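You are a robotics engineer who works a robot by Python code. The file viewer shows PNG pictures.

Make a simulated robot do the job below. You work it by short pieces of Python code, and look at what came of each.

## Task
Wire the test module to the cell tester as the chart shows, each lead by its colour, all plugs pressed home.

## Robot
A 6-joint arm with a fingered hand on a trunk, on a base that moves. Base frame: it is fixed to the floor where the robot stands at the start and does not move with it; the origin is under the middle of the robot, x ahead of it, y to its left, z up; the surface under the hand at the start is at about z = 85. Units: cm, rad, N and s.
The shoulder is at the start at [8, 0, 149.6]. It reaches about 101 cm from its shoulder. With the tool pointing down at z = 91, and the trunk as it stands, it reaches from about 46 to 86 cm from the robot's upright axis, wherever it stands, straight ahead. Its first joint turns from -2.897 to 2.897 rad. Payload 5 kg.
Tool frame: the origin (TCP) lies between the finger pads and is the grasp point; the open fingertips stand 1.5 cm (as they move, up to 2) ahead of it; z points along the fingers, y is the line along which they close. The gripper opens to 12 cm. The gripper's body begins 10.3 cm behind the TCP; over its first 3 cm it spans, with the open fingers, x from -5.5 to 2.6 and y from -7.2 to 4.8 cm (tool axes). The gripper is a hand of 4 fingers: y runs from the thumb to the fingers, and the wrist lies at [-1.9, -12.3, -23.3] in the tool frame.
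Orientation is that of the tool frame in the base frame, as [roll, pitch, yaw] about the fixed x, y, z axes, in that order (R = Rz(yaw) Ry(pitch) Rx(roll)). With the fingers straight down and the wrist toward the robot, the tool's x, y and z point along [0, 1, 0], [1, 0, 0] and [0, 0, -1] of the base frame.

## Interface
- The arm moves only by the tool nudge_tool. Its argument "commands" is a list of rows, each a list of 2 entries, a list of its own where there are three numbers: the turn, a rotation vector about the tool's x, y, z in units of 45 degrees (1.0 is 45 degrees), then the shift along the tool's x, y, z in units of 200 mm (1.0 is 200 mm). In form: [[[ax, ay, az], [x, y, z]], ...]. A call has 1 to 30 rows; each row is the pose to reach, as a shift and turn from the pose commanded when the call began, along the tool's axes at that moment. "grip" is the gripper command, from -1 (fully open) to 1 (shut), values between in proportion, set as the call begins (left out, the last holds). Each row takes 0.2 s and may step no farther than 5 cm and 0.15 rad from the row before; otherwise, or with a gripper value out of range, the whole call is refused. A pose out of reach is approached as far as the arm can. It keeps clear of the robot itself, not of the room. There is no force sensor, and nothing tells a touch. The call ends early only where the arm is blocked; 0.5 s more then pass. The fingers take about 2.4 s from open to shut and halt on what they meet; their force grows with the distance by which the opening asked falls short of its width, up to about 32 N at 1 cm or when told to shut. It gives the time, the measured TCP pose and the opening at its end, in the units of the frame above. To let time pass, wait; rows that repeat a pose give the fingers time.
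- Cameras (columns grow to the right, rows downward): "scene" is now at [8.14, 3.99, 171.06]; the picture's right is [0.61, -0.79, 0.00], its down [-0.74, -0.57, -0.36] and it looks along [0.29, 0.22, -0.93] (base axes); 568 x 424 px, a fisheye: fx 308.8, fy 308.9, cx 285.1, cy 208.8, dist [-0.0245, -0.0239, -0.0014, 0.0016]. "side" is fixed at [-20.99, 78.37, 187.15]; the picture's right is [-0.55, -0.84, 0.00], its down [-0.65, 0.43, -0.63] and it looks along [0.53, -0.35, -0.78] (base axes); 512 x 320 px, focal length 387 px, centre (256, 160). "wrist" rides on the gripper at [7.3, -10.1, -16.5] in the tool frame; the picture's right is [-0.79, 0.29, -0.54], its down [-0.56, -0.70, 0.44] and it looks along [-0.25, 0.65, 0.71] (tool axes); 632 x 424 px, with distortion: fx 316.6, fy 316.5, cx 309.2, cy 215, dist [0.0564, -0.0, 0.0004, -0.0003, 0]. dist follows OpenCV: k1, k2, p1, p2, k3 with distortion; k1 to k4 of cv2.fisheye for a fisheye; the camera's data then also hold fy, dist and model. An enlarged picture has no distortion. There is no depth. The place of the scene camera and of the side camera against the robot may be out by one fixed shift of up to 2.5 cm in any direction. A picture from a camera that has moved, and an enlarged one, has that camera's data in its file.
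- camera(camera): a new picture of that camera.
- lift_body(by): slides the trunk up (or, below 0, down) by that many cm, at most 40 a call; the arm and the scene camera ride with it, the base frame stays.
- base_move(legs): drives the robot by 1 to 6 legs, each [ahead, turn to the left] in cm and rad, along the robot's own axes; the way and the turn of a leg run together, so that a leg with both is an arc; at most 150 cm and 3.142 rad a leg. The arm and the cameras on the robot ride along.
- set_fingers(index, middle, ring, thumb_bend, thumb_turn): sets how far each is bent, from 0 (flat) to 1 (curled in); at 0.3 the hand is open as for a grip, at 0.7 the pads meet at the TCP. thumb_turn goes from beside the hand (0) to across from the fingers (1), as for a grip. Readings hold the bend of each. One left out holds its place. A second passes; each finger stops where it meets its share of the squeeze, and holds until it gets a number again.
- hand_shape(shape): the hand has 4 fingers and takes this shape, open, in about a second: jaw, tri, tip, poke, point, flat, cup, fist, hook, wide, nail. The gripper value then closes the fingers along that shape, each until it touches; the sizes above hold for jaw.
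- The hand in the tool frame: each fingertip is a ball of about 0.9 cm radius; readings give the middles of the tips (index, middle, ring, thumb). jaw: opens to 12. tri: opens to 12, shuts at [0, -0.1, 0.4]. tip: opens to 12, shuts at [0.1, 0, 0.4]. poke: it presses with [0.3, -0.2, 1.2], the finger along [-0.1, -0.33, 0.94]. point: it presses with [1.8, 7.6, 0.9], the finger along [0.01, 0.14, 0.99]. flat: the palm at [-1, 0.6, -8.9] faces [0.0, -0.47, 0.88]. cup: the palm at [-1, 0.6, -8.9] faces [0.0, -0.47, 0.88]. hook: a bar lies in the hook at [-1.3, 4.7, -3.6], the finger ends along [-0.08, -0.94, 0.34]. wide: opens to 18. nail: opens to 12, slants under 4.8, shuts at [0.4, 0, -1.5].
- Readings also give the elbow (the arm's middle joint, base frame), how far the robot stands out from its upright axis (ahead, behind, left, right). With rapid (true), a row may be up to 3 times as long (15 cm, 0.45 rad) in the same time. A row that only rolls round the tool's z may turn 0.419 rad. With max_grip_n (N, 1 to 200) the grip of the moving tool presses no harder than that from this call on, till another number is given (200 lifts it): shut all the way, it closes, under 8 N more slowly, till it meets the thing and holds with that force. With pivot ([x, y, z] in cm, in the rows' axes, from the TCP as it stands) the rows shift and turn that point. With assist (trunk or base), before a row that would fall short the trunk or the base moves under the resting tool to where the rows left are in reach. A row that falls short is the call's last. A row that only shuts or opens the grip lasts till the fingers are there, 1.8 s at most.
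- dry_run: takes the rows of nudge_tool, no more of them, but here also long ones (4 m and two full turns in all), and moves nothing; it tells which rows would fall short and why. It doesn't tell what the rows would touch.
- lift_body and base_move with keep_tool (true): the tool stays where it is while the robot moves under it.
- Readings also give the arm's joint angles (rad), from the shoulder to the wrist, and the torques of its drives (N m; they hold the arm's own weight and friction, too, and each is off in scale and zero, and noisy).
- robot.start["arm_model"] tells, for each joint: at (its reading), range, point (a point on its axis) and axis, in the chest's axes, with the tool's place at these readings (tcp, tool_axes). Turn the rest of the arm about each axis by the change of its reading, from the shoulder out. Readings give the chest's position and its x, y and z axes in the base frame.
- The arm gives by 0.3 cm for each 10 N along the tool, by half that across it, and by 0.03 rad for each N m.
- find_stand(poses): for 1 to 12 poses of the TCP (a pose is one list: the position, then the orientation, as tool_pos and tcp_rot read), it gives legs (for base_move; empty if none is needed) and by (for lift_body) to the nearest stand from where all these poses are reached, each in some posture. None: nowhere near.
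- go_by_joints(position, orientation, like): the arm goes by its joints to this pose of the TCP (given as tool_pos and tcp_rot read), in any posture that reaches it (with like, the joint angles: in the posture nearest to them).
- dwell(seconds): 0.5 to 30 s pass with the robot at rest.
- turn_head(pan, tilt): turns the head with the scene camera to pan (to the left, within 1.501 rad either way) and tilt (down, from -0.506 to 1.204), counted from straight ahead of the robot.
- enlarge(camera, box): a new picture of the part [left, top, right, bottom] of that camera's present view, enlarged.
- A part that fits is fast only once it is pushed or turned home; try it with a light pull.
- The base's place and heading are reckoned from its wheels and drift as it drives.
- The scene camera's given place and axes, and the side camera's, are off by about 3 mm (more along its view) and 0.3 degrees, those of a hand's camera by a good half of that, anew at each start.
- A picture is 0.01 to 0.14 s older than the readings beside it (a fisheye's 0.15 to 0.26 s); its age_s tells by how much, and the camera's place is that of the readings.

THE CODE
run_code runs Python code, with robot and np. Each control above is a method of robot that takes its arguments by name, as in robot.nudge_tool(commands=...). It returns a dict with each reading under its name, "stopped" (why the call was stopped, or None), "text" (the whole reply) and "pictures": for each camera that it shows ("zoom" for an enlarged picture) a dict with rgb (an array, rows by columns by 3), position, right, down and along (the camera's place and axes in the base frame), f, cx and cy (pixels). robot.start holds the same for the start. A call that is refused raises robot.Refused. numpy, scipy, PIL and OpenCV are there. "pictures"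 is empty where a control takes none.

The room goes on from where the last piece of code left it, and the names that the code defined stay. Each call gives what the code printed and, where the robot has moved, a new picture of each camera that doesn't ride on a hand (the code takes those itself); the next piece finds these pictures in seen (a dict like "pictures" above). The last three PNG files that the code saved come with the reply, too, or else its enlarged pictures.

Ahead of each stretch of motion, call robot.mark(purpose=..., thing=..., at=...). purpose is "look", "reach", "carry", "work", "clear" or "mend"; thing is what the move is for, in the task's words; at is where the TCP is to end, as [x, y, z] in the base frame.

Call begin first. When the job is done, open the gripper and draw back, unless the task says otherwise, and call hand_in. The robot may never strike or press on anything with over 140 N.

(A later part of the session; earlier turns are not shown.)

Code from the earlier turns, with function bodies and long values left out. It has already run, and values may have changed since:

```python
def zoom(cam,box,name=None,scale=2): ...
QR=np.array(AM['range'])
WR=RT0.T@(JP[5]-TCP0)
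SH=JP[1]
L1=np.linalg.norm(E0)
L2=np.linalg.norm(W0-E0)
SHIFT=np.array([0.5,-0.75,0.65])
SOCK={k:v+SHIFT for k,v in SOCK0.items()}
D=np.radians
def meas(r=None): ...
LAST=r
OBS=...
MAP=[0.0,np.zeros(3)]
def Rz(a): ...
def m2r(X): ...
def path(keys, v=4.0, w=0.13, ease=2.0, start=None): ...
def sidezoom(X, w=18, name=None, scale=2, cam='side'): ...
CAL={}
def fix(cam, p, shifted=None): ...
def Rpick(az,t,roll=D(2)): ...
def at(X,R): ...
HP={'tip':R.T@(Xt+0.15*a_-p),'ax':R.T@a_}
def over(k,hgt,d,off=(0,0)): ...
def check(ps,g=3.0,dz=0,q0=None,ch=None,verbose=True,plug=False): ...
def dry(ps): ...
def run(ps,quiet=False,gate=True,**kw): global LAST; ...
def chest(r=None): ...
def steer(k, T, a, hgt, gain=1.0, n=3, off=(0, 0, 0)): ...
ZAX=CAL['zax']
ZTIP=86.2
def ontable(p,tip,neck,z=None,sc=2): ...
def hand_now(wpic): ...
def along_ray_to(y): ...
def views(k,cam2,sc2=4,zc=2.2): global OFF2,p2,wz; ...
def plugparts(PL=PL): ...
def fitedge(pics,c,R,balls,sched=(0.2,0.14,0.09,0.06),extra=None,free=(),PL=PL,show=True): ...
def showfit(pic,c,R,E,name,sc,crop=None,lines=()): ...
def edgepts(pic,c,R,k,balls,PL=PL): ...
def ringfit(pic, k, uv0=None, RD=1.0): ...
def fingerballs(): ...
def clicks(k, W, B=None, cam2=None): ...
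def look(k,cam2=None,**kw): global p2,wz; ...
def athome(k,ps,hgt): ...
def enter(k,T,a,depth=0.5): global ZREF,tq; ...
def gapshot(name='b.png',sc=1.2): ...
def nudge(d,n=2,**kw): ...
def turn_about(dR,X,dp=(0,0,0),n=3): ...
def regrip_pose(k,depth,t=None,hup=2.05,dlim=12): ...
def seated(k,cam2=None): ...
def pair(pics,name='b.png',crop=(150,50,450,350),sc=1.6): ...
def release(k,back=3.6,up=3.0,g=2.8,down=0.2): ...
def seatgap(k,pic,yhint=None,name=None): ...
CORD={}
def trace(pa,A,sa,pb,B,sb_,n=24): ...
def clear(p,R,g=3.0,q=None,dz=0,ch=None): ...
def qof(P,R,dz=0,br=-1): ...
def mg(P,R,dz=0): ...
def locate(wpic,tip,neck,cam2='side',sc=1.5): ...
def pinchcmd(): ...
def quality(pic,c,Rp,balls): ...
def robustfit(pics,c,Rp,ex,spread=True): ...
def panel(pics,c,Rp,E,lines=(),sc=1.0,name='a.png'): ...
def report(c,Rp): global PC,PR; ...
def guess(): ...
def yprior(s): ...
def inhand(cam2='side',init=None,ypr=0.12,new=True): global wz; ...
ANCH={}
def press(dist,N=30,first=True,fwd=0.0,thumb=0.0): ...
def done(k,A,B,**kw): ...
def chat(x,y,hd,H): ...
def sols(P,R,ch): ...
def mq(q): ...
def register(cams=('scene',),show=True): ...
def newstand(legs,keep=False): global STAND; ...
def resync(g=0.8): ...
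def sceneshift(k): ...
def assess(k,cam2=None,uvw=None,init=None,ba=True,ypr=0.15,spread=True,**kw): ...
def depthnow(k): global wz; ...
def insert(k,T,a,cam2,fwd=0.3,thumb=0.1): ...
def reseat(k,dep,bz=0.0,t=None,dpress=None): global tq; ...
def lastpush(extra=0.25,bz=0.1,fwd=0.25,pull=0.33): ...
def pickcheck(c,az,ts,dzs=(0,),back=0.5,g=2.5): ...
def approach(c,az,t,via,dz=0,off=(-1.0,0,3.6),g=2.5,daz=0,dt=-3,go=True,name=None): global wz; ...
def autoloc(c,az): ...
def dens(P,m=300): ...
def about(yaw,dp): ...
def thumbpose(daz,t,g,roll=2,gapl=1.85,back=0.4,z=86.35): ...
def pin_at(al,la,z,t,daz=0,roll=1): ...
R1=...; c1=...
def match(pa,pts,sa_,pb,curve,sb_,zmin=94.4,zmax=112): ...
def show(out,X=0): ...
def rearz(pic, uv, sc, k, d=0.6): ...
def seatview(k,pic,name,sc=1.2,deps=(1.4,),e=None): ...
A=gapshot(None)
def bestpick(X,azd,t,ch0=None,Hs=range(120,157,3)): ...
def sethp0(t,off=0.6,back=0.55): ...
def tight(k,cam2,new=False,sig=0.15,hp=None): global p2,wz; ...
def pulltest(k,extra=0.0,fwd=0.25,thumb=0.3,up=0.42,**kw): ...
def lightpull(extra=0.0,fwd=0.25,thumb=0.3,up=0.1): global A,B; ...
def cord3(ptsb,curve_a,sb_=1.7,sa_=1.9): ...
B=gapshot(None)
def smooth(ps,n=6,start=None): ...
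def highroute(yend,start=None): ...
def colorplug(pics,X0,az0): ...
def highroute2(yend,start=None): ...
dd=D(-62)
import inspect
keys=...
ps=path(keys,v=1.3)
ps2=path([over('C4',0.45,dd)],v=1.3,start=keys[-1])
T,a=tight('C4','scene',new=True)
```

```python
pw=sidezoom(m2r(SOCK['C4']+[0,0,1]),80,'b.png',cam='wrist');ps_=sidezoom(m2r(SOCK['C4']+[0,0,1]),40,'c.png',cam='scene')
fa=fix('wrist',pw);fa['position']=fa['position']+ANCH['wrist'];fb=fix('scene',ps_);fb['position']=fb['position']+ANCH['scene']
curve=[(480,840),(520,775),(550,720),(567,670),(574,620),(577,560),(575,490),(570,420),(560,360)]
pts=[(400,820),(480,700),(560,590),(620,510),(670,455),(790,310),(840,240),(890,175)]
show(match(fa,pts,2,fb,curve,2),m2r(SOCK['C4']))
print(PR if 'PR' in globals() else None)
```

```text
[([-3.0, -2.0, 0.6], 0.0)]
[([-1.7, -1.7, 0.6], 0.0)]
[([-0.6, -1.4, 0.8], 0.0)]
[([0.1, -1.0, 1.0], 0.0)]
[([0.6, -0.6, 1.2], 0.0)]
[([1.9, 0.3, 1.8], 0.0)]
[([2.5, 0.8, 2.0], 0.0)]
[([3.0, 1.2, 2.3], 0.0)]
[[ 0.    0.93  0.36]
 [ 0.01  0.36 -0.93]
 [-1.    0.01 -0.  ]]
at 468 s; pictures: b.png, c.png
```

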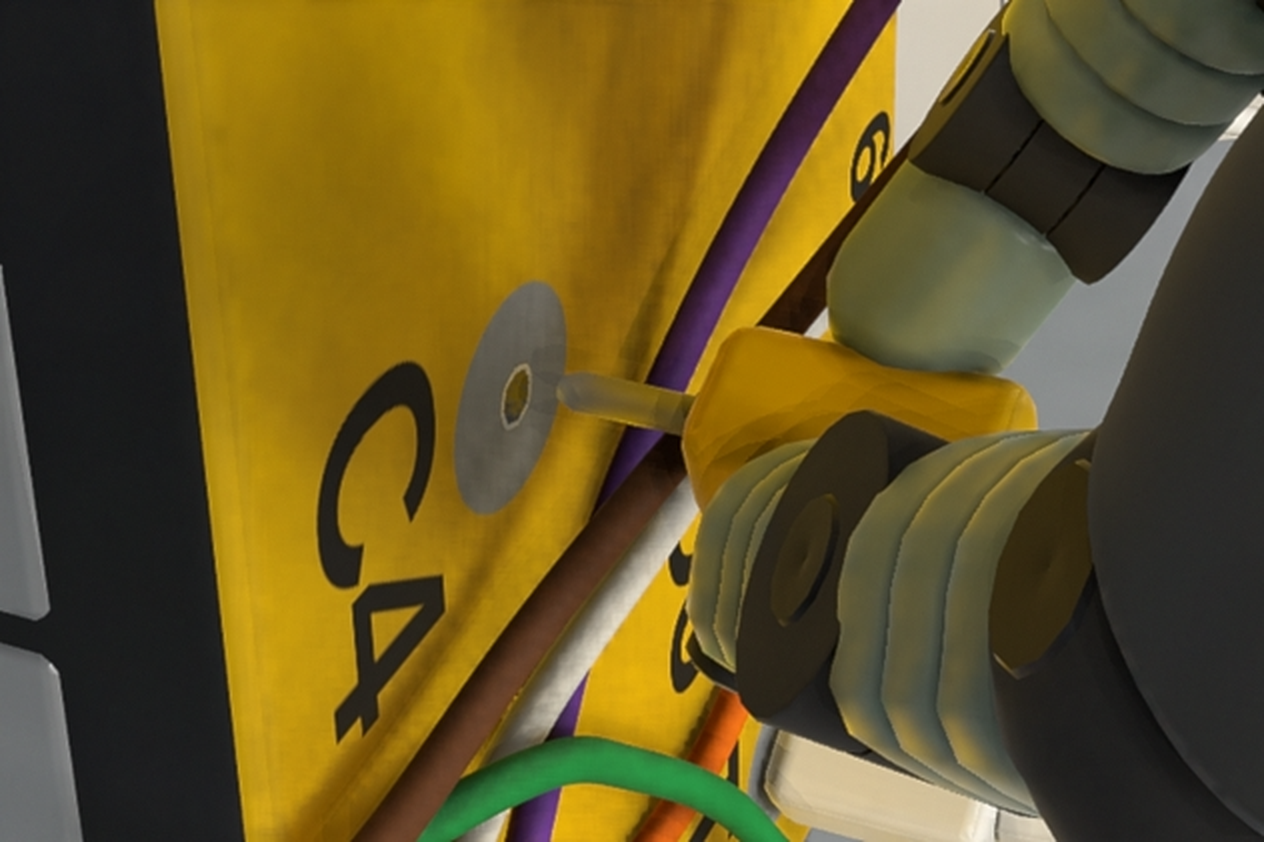

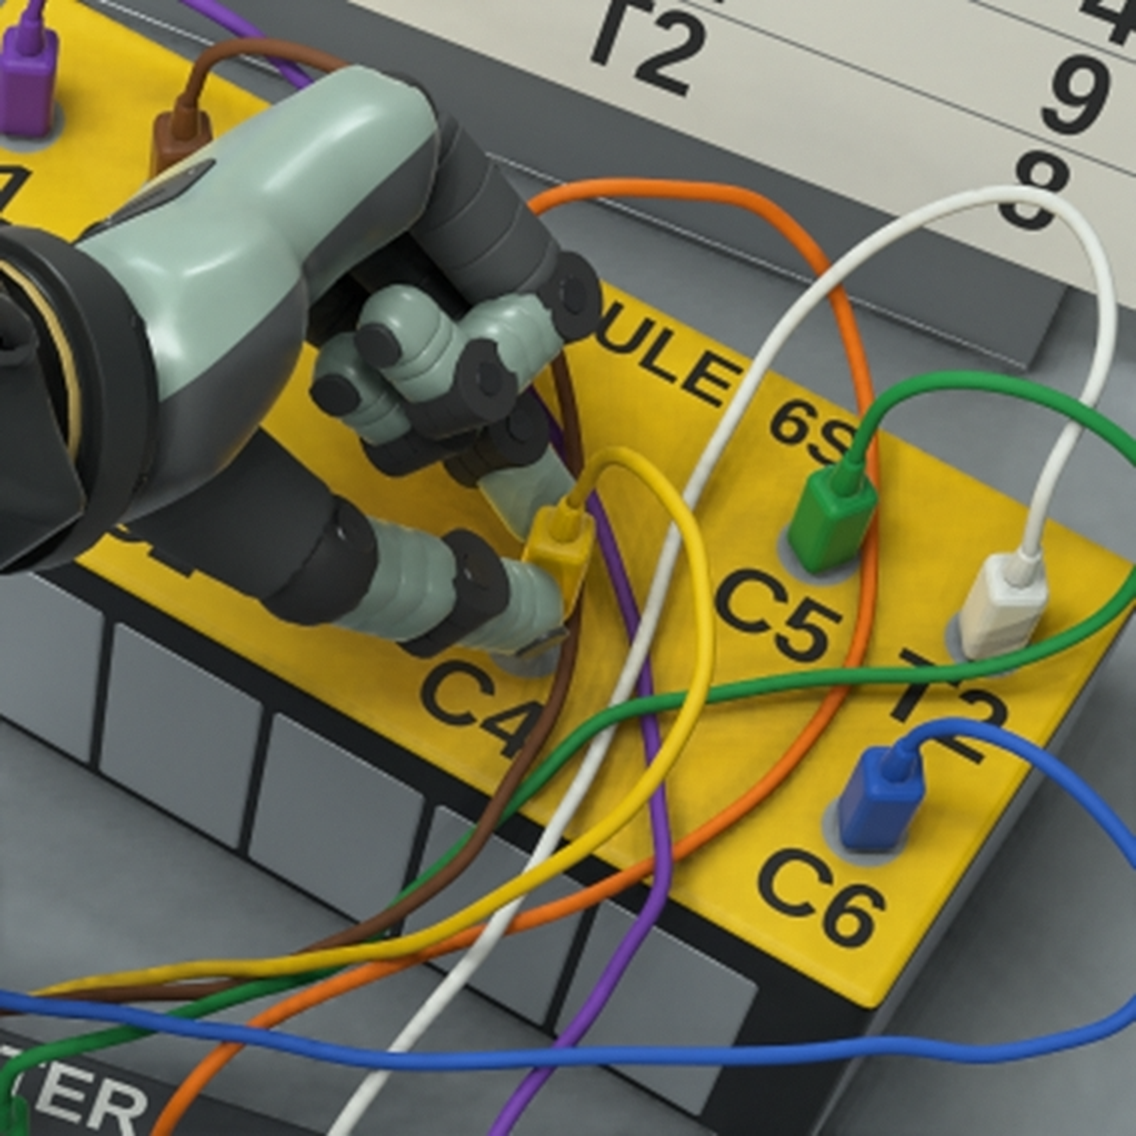

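```python
run(steer('C4',T,a,0.28,gain=0.8,n=2))
T,a=tight('C4','scene',new=True)
```

```text
t 468.3 pos [42.65, 22.19, 98.36] err [ 0.12 -0.   -0.07] rot err [0.001, 0.004, 0.001] gap 0.73 tips [0.14, 1.3, 0.46] [0.27, -1.41, 0.46]
ring 27 anchor [0.07 0.08 0.03] propagated [ 0.06 -0.02  0.22]
edge fit: n [64, 55] inliers 0.88 sd tip [0.04 0.02 0.01]
t_eff 39.9 skew 0.3 pinch in plug [-0.31  0.   -0.5 ] tip [ 2.27 -0.06  2.84]
tip - socket [ 0.02 -0.02  0.26] tilt deg [-1.1 -0.1]
at 468 s; pictures: scene, side, a.png
```

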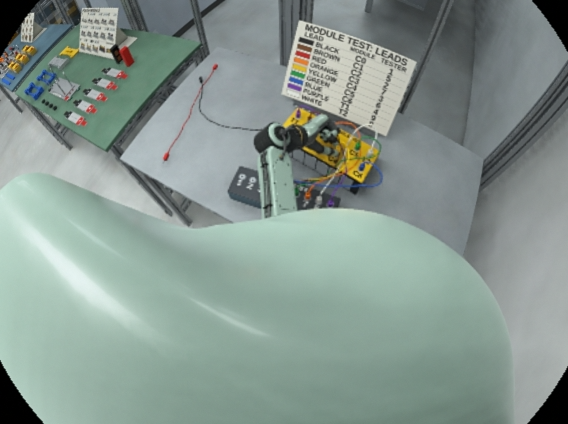

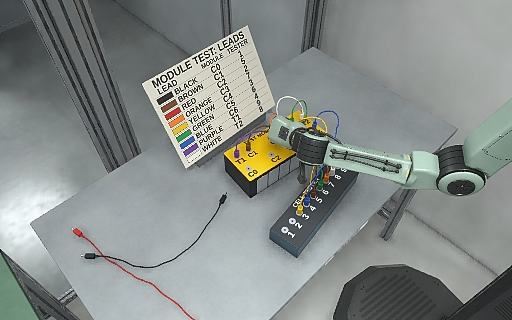

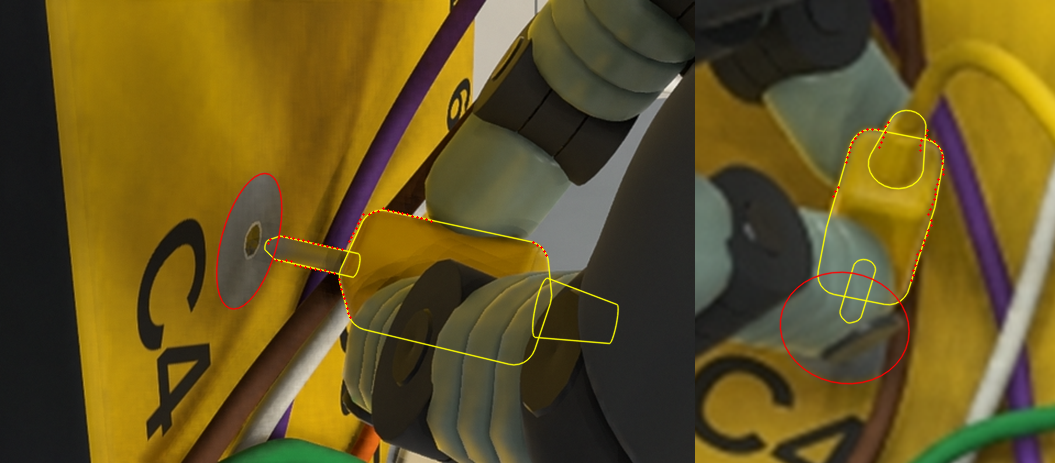

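```python
enter('C4',T,a,0.56);gapshot('b.png',1.0);depthnow('C4')
```

```text
t 469.9 pos [42.39, 22.29, 97.8] err [-0.08  0.08  0.19] rot err [0.004, 0.002, -0.0] gap 0.73 tips [0.14, 1.3, 0.46] [0.27, -1.41, 0.46]
force [ 1.69 -0.27  0.78]
depth 0.28 tilt [1.1 0. ] q 47 ring 27
at 470 s; pictures: scene, side, b.png
```

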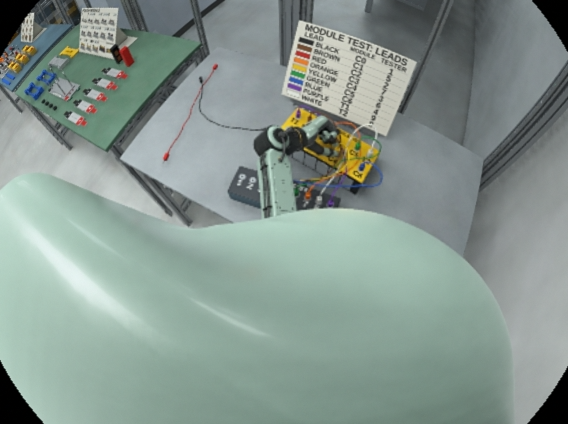

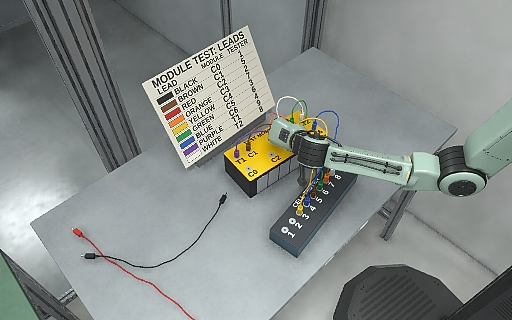

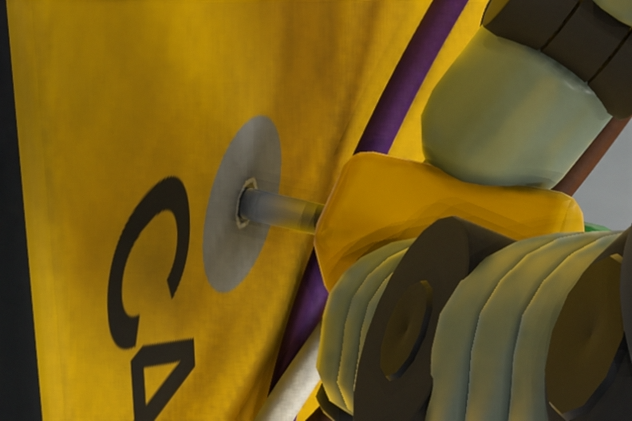

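```python
press(2.25,fwd=0.25,thumb=0.45);gapshot('b.png',1.2);depthnow('C4')
```

```text
t 471.7 pos [42.2, 22.3, 96.3] err [0.02 0.52 0.94] rot err [0.005, -0.012, 0.002] gap 0.73 tips [0.21, 1.31, 0.53] [0.08, -1.27, 0.33]
force [ 5.9   2.09 17.56]
depth 1.39 tilt [-2.8  0.4] q 30 ring 13
at 472 s; pictures: scene, side, b.png
```

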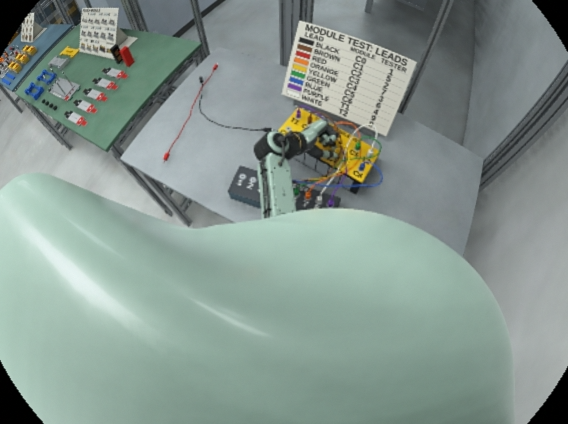

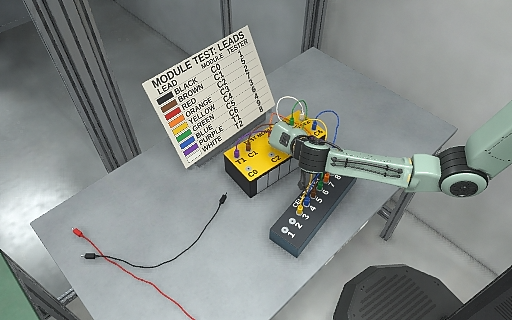

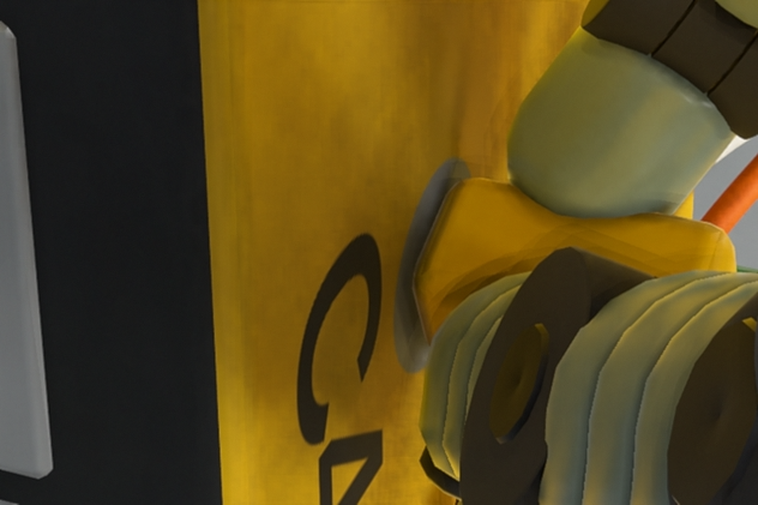

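```python
lightpull(0.15,fwd=0.25,thumb=0.4,up=0.25)
```

```text
t 472.2 pos [42.35, 22.26, 96.3] err [0.17 0.48 1.09] rot err [0.007, -0.016, -0.001] gap 0.69 tips [0.17, 1.35, 0.57] [-0.07, -1.21, 0.24]
force [ 4.59  2.9  19.27]
t 473.1 pos [42.35, 22.26, 96.39] err [-0.07  0.07 -0.16] rot err [0.006, 0.002, 0.0] gap 0.63 tips [0.16, 1.35, 0.52] [0.08, -1.22, 0.29]
force [ 1.15  1.95 -2.39]
tool rose 0.09
at 473 s; pictures: scene, side, b.png
```

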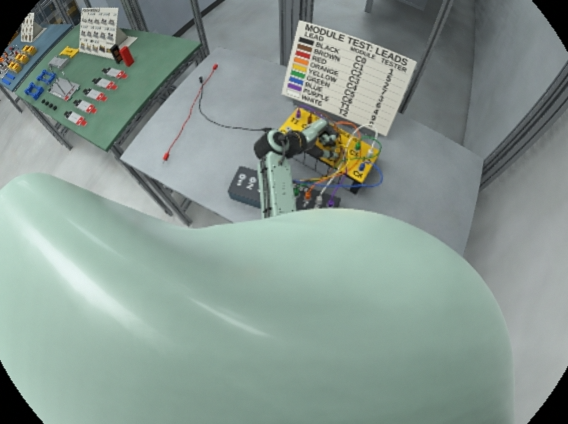

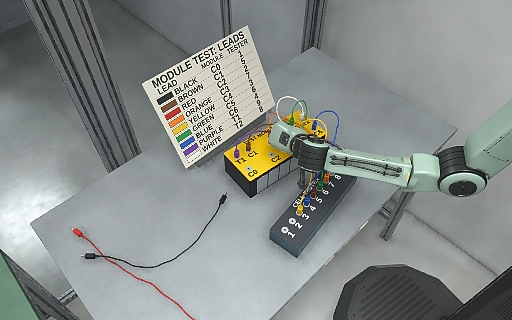

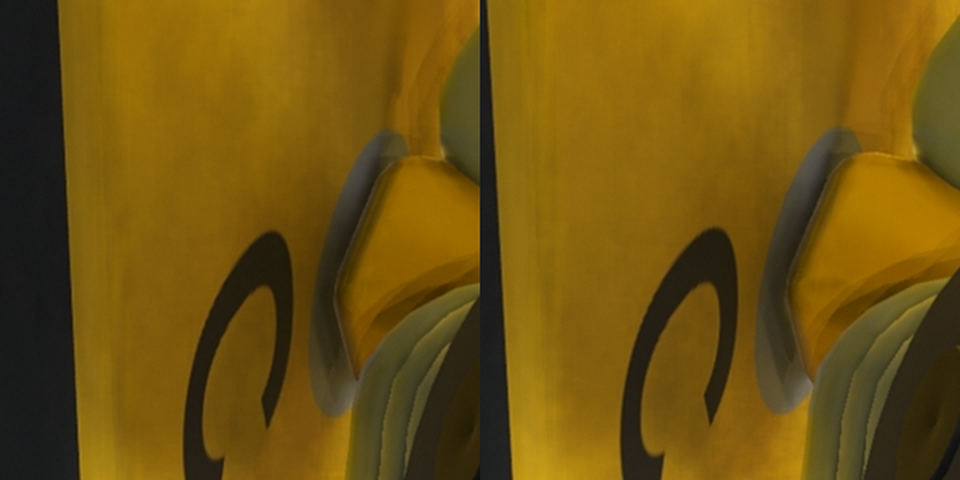

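```python
done('C4',A,B,down=0.2)
_=sidezoom(m2r(SOCK['C4']+[0,0,1]),60,'b.png',cam='scene')
_=sidezoom(np.array([32,70,86.]),130,'c.png',cam='side')
```

```text
t 474.8 pos [40.5, 25.5, 99.34] err [-0.25  0.12 -0.01] rot err [0.002, 0.003, -0.001] gap 2.79 tips [0.11, 2.3, 0.48] [0.04, -2.37, 0.36]
C4 gap 0.033 good pts 64 ring score 21 tilt [-1.  -0.3]
at 475 s; pictures: scene, side, a.png, b.png, c.png
```

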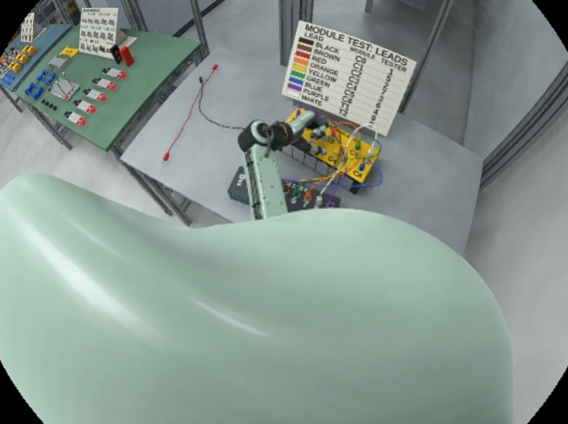

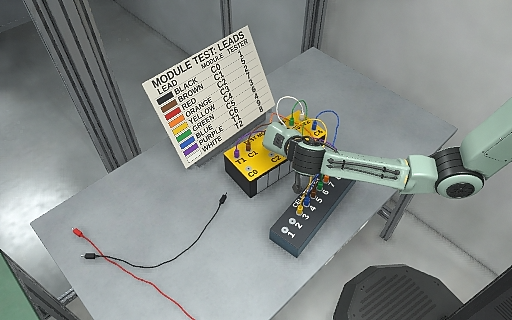

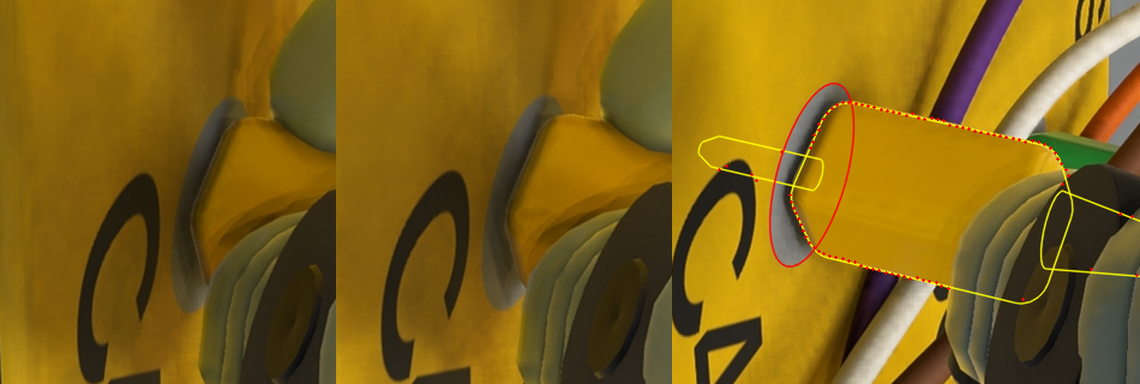

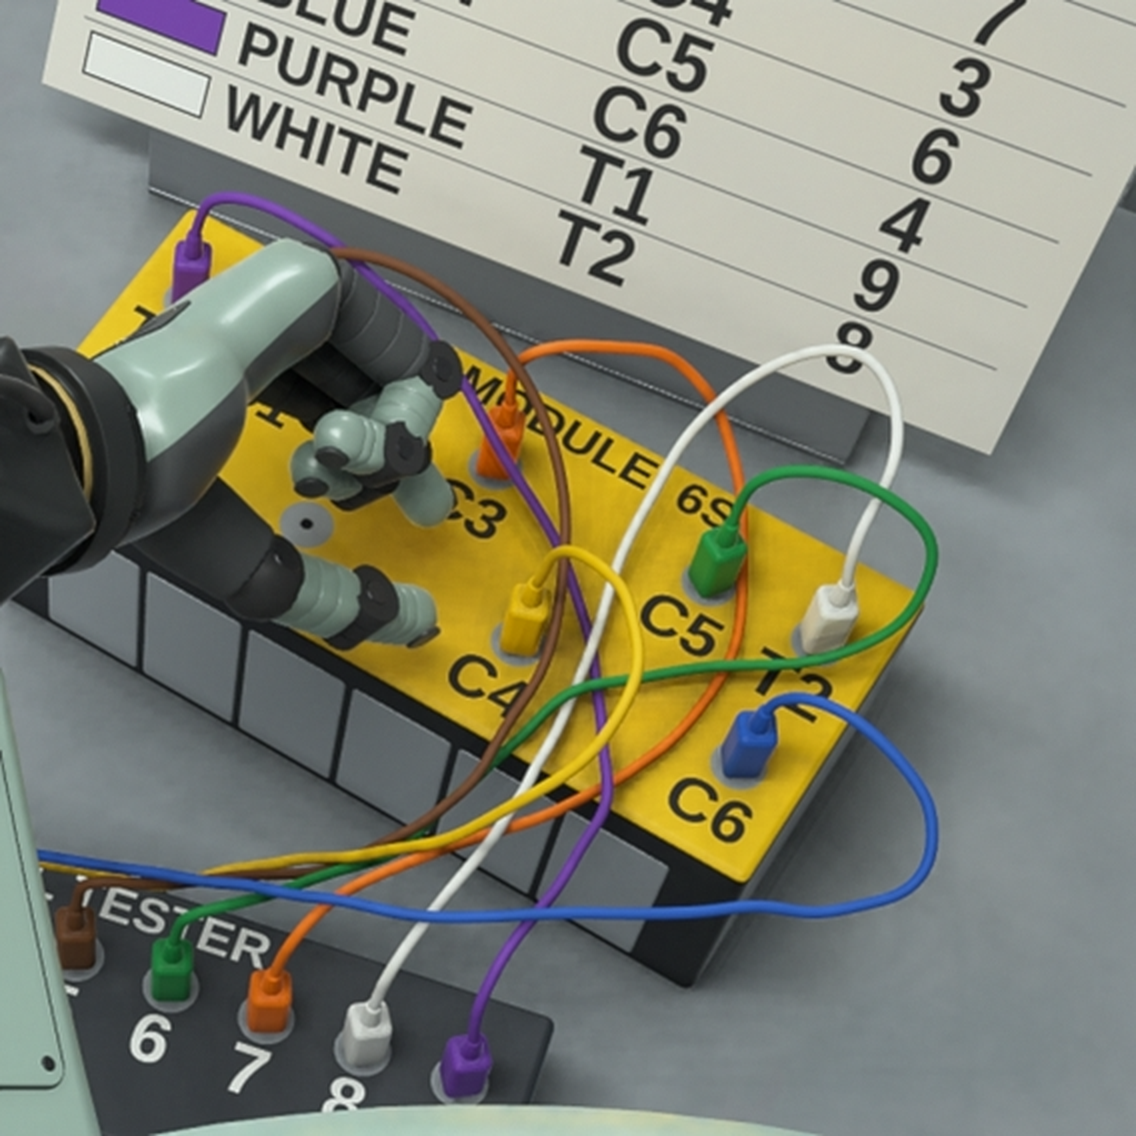

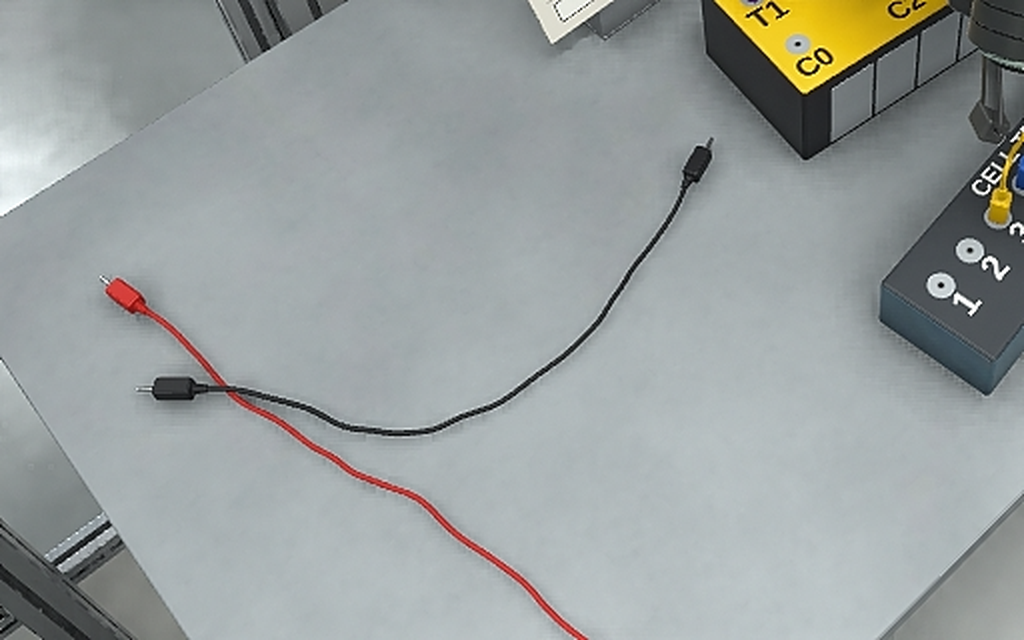

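```python
pr=sidezoom(np.array([10.5,73,85.6]),42,'a.png',cam='side')
pr2=sidezoom(np.array([10.5,73,85.6]),30,'b.png',cam='scene')
print(chest(),LAST['joint angles'],OBS.keys())
```

```text
(array([-15.55,  -0.24, 155.03]), array([[ 1.  , -0.01, -0.  ],
       [ 0.01,  1.  ,  0.  ],
       [ 0.  , -0.  ,  1.  ]])) [-0.857, 0.187, 0.0, 1.503, -0.958, -1.3, 0.145] dict_keys(['module', 'tester', 'chart', 'table'])
at 475 s; pictures: a.png, b.png
```

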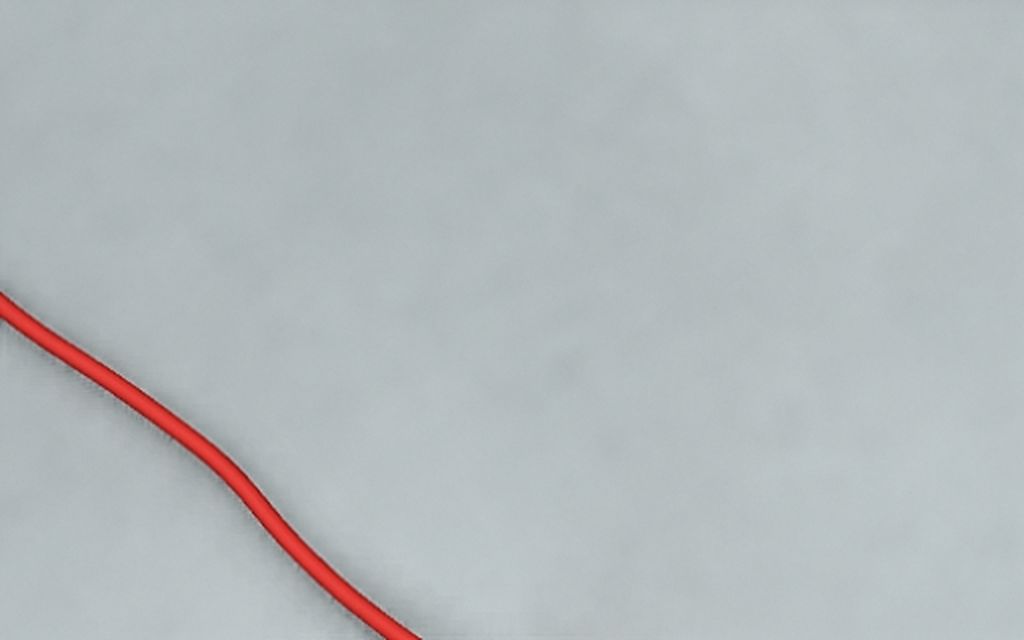

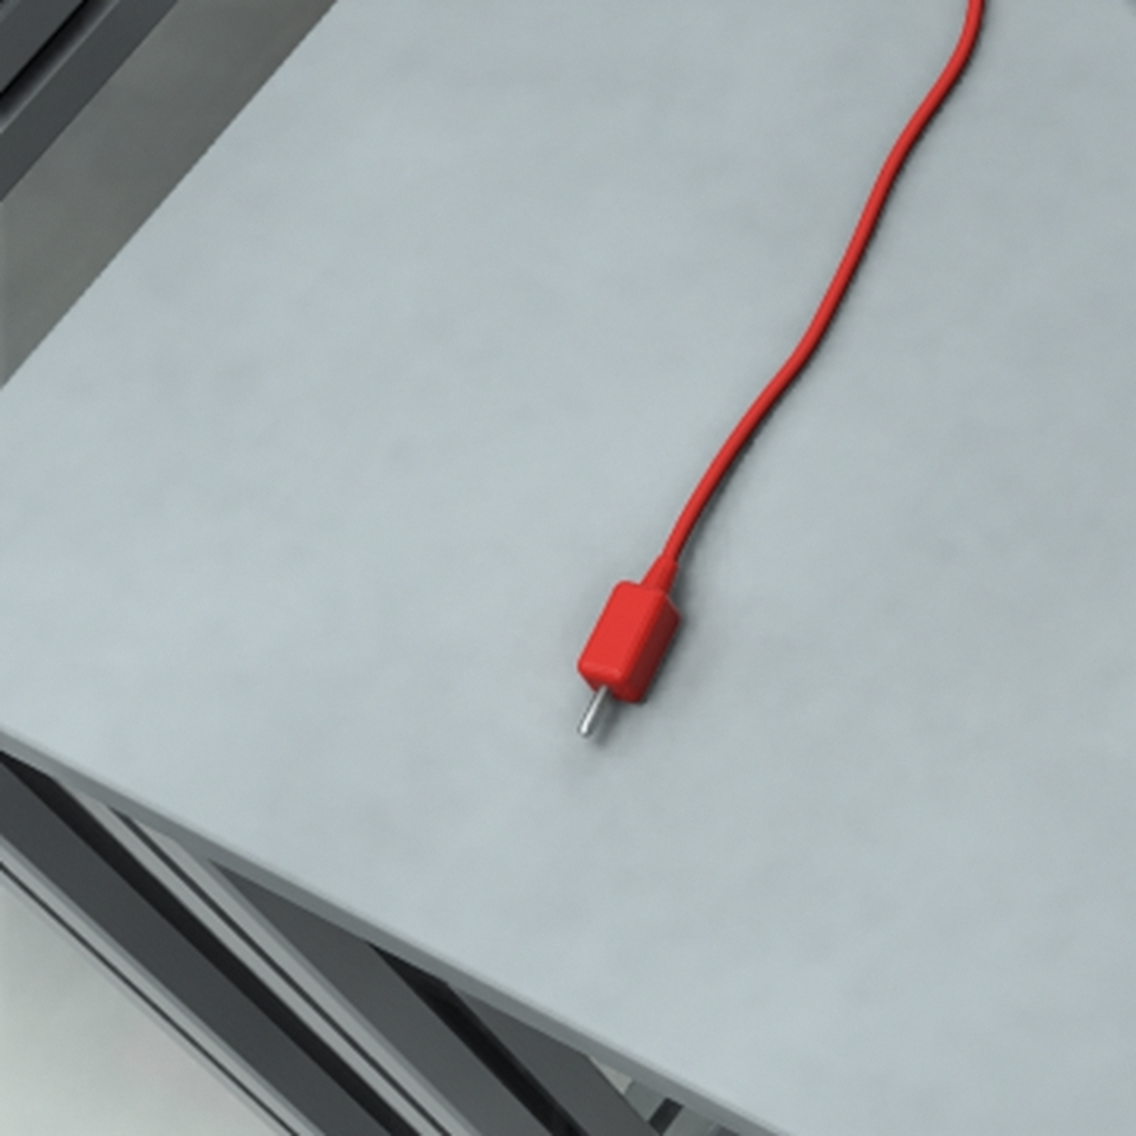

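```python
f=fix('scene',pr2);f['position']=f['position']+ANCH['scene']
c,az=ontable(f,(582,738),(668,560))
c1,R1,_,E=fitedge([f],c,Rz(az),[],(0.25,0.15,0.09),extra=lambda c,R:[R[2,0]/0.03,R[2,1]/0.05,(c[2]-ZAX)/0.01],show=False)
print(c1,np.degrees(np.arctan2(R1[1,0],R1[0,0])))
c=c1;az=np.arctan2(R1[1,0],R1[0,0])%(2*np.pi)
pickcheck(c,az,(34,37,40,43),dzs=(0,-5,-10,-15,-20,-25))
print(CORD.keys())
# black leads
pb=sidezoom(np.array([42.5,48.3,85.6]),24,'a.png',cam='side')
```

```text
centre [10.44 71.69 85.58] az -156.6 len 5.28
Traceback (most recent call last):
  File "code256", line 3, in <module>
    c1,R1,_,E=fitedge([f],c,Rz(az),[],(0.25,0.15,0.09),extra=lambda c,R:[R[2,0]/0.03,R[2,1]/0.05,(c[2]-ZAX)/0.01],show=False)
              ~~~~~~~^^^^^^^^^^^^^^^^^^^^^^^^^^^^^^^^^^^^^^^^^^^^^^^^^^^^^^^^^^^^^^^^^^^^^^^^^^^^^^^^^^^^^^^^^^^^^^^^^^^^^^^^
  File "code57", line 47, in fitedge
    E=[edgepts(p,c,R,k,balls,PL) for p in pics]
       ~~~~~~~^^^^^^^^^^^^^^^^^^
  File "code58", line 5, in edgepts
    A=_edgepts(pic,c,R,k,balls,PL)
  File "code57", line 33, in edgepts
    d=pic['position']-X;d/=np.linalg.norm(d);v=balls[0]-X;tt=np.maximum(v@d,0)
                                               ~~~~~^^^
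IndexError: list index out of range
at 475 s; pictures: none, as the robot has not moved
```

```python
c1,R1,_,E=fitedge([f],c,Rz(az),fingerballs(),(0.25,0.15,0.09),extra=lambda c,R:[R[2,0]/0.03,R[2,1]/0.05,(c[2]-ZAX)/0.01],show=False)
print(c1,np.degrees(np.arctan2(R1[1,0],R1[0,0])))
c=c1;az=np.arctan2(R1[1,0],R1[0,0])%(2*np.pi)
pickcheck(c,az,(34,37,40,43),dzs=(0,-5,-10,-15,-20,-25))
print(CORD.keys())
pb=sidezoom(np.array([42.5,48.3,85.6]),24,'a.png',cam='side')
```

```text
[10.46 71.69 85.58] -153.18197404742622
t 34 [(0, -9.0), (-5, -9.0), (-10, -9.0), (-15, -9.0), (-20, -9.0), (-25, -9.0)] {}
t 37 [(0, -9.0), (-5, -9.0), (-10, -9.0), (-15, -9.0), (-20, -9.0), (-25, -9.0)] {}
t 40 [(0, -9.0), (-5, -9.0), (-10, -9.0), (-15, -9.0), (-20, -9.0), (-25, -9.0)] {}
t 43 [(0, -9.0), (-5, -9.0), (-10, -9.0), (-15, -9.0), (-20, -9.0), (-25, -9.0)] {}
dict_keys(['purple', 'white', 'orange', 'green', 'brown'])
at 475 s; pictures: a.png
```

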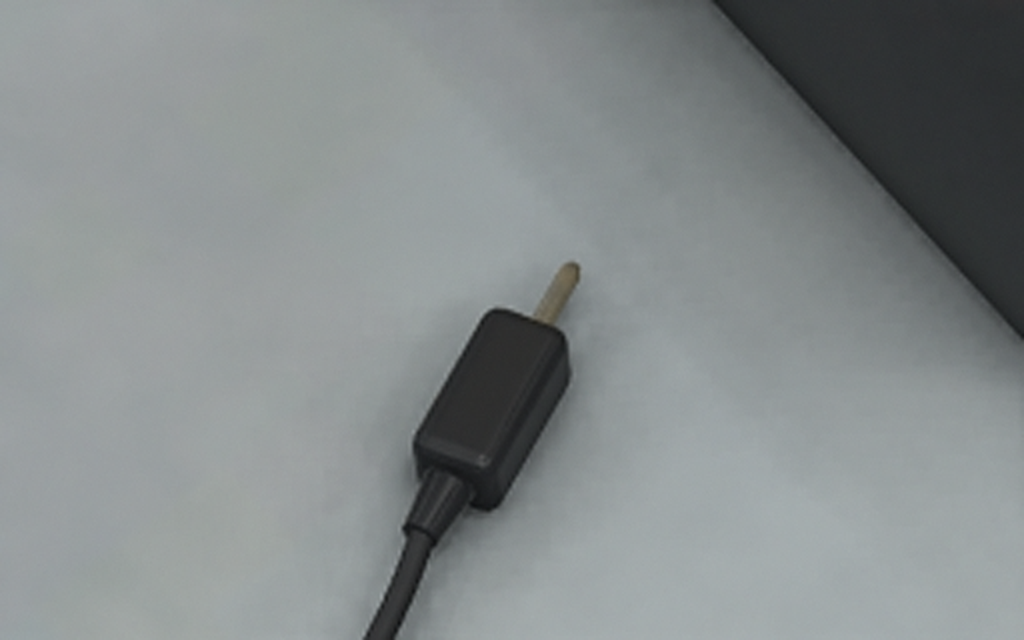

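```python
print(QR,MAP)
cRN,azRN=c.copy(),az
fs=fix('side',pb);cKA,azKA=ontable(fs,(575,262),(418,532))
c_,C_=chest()
for t in (30,34,37,40): print(t,bestpick(cRN[:2],np.degrees(azRN),t,Hs=range(110,157,2)))
for t in (30,34,37,40): print(t,bestpick(cKA[:2],np.degrees(azKA),t,Hs=range(110,157,2)))
```

```text
[[-2.86  2.86]
 [-1.15  2.16]
 [ 0.    0.  ]
 [ 0.03  2.57]
 [-2.86  2.86]
 [-2.01  2.01]
 [-3.    3.  ]] [np.float64(0.0008182850743094458), array([ 0.19, -0.23,  0.  ])]
centre [41.56 48.89 85.58] az -56.7 len 5.14
30 (-9, None, None)
34 (-9, None, None)
37 (-9, None, None)
40 (-9, None, None)
30 (-9, None, None)
34 (-9, None, None)
37 (-9, None, None)
40 (-9, None, None)
at 475 s; pictures: none, as the robot has not moved
```

```python
p,R=meas();print(qof(p,R),LAST['joint angles'])
for nm,(cc,aa) in dict(RN=(cRN,azRN),KA=(cKA,azKA)).items():
    P,R=at(np.r_[cc[:2],ZTIP],Rpick(aa,D(38),D(2)))
    W=P+R@np.array([-1.9,-12.3,-23.3]);print(nm,'wrist',W,'horizontal from shoulder',np.linalg.norm(W[:2]-[-7.7,-0.2]))
```

```text
[-0.86  0.19  0.    1.5  -0.96 -1.3   0.14] [-0.857, 0.187, 0.0, 1.503, -0.958, -1.3, 0.145]
RN wrist [ 30.65  67.5  103.27] horizontal from shoulder 77.80483210976737
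KA wrist [ 43.44  69.43 103.27] horizontal from shoulder 86.39179782458997
at 475 s; pictures: none, as the robot has not moved
```

```python
print(L1,L2,SH,WR)
print(LAST['text'])
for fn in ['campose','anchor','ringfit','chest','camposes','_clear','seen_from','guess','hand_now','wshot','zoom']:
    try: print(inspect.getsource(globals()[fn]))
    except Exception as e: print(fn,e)
print(OBS, ANCH, SHIFT)
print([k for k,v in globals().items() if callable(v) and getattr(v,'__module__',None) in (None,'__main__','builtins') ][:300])
_=zoom('side',[200,150,512,320],'a.png',2)
```

```text
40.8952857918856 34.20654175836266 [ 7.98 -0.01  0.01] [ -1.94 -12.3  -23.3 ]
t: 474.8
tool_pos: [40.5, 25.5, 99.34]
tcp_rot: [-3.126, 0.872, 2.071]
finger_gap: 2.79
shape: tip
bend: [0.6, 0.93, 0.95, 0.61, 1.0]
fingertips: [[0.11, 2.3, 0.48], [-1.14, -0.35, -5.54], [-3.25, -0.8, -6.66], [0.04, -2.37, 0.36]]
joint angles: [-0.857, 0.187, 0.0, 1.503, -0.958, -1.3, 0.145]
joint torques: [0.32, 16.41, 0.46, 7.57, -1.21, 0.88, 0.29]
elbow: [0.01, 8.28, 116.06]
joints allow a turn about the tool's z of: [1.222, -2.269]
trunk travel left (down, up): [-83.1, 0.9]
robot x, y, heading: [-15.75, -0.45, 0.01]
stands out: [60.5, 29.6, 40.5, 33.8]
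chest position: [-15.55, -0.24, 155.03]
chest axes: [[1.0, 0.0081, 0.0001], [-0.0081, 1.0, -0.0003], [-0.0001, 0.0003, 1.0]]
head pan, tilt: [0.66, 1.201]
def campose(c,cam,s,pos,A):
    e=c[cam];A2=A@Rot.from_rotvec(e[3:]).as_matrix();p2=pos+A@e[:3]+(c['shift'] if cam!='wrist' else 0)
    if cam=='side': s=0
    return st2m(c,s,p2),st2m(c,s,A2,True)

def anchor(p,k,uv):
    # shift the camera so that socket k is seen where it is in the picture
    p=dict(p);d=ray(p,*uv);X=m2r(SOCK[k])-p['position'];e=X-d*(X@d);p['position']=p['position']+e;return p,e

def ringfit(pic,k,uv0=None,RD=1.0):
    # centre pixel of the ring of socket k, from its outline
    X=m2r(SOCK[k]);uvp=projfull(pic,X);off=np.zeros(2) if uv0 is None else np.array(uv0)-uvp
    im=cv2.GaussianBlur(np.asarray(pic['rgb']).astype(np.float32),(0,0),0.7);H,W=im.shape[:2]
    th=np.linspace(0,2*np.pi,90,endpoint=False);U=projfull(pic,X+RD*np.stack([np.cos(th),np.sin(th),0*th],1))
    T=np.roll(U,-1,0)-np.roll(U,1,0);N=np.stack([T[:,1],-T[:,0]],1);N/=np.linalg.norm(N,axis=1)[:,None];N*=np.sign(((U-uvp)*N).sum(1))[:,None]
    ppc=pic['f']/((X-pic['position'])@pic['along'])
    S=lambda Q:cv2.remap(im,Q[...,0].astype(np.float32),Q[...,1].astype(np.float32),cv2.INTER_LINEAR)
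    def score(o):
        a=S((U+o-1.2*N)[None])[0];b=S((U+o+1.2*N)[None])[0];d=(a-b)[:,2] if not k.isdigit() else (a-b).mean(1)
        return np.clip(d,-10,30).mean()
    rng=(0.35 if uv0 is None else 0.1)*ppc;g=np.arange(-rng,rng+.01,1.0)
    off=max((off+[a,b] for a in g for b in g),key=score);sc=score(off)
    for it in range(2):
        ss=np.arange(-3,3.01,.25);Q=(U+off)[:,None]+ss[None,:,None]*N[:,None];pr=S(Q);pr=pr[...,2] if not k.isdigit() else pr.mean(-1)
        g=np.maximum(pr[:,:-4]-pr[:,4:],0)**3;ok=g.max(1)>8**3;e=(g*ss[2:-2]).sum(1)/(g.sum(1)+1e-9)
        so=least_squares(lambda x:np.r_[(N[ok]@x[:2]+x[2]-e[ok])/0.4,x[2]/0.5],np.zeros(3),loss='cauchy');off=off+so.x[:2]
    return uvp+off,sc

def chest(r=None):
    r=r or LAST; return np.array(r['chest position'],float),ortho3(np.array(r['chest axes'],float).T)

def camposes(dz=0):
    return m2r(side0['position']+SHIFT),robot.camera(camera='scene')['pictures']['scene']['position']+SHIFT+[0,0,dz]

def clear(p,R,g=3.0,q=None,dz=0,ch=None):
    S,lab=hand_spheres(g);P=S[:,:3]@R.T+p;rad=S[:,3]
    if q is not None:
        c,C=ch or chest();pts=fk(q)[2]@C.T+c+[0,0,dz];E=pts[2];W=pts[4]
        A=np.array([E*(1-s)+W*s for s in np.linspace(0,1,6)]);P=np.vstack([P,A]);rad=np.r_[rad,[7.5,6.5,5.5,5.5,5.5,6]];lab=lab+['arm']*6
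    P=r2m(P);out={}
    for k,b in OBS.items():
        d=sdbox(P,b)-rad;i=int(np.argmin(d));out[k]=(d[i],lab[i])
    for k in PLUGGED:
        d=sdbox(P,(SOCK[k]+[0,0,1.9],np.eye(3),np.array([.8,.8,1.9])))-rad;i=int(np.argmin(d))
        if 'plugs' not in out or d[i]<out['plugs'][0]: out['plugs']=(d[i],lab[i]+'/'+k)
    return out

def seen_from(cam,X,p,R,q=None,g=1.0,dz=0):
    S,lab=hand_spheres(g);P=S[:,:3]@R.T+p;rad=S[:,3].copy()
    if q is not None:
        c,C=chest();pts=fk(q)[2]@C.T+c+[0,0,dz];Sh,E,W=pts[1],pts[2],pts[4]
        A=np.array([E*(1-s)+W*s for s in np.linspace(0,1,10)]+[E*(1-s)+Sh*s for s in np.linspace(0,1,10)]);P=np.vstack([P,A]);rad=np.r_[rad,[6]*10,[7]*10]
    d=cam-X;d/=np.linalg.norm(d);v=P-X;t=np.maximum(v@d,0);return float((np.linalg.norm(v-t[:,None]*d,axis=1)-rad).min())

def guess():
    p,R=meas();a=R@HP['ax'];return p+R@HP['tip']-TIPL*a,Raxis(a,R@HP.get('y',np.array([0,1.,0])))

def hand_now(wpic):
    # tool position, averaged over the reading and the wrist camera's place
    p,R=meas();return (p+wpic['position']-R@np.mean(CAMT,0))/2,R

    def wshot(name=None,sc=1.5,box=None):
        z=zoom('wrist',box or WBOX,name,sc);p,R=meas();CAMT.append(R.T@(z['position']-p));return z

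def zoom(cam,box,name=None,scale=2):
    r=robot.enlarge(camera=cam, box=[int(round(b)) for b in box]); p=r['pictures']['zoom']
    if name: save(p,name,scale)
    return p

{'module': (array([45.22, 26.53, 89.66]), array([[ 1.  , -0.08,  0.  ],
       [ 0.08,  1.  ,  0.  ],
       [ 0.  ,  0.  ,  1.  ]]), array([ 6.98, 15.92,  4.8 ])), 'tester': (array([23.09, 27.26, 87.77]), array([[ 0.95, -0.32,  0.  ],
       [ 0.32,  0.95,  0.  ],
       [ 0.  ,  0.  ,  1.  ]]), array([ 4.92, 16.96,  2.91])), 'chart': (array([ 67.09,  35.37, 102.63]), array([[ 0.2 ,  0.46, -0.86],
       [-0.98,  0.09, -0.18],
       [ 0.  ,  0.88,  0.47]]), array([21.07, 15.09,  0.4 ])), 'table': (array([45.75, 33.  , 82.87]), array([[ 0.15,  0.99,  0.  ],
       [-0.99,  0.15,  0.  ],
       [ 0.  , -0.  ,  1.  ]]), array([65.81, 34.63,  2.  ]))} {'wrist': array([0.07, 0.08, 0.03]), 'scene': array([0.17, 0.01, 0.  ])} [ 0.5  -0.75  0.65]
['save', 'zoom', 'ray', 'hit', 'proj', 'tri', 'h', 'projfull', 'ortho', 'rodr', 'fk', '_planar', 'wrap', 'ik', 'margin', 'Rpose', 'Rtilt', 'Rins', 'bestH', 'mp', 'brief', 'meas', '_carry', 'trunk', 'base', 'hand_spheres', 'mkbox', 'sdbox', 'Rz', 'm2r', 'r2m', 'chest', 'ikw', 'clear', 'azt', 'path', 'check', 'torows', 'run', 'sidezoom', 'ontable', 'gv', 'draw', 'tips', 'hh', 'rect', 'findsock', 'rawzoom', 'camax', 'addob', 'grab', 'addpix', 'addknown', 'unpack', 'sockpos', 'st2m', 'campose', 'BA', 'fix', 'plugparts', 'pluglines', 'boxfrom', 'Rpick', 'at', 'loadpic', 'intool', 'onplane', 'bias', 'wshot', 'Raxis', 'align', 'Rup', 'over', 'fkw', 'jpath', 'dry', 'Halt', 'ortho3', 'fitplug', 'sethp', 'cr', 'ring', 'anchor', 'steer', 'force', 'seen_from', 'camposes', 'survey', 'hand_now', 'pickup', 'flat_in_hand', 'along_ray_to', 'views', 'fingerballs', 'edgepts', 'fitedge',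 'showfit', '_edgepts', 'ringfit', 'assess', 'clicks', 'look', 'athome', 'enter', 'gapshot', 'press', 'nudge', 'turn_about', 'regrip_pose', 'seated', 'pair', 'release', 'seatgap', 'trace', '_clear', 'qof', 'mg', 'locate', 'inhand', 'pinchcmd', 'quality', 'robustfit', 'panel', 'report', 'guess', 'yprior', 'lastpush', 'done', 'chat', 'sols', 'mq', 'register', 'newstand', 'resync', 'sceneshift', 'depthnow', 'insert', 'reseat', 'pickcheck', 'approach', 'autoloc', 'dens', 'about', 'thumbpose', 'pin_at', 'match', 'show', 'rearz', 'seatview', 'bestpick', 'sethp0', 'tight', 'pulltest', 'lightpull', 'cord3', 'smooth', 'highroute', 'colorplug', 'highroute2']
at 475 s; pictures: a.png
```

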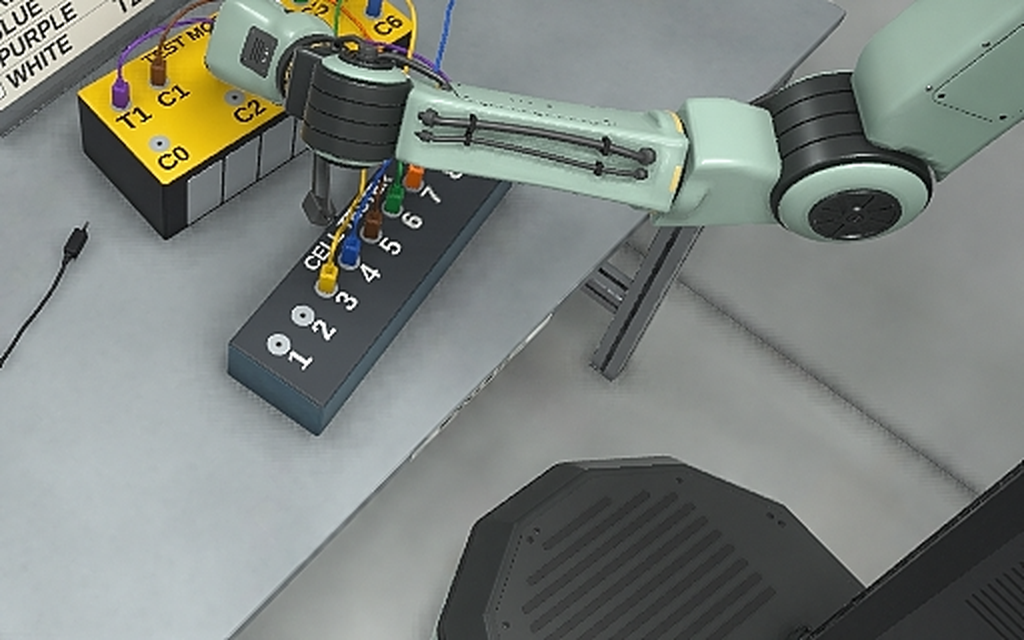

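```python
print(CAL.keys(), {k:v for k,v in CAL.items() if k not in ('sock',)})
_=zoom('side',[0,0,512,320],'a.png',2)
```

```text
dict_keys(['mod', 'tes', 'side', 'scene', 'wrist', 'shift', 'scale', 'zax', 'st', 'free']) {'mod': array([45.28, 26.44, 94.53,  0.08]), 'tes': array([24.44, 27.62, 90.71,  0.32]), 'side': array([ 0.14,  0.01,  0.11, -0.  , -0.  ,  0.  ]), 'scene': array([-0.05, -0.14, -0.04,  0.  , -0.  , -0.  ]), 'wrist': array([-0.09,  0.09,  0.1 , -0.  , -0.  , -0.  ]), 'shift': array([ 0.99, -1.07,  0.06]), 'scale': array([-0., -0., -0.]), 'zax': np.float64(85.59323219010844), 'st': {1: array([0., 0., 0.]), 0: array([-0.15,  0.03,  0.  ]), 2: array([-0.09, -0.04, -0.  ]), 3: array([-0.17,  0.2 , -0.  ])}, 'free': {'ptip': array([18.75,  5.47, 85.59]), 'otip': array([13.95, 51.25, 85.59]), 'gtip': array([12.99, 45.97, 85.59]), 'ptip2': array([18.81,  5.48, 85.59])}}
at 475 s; pictures: a.png
```

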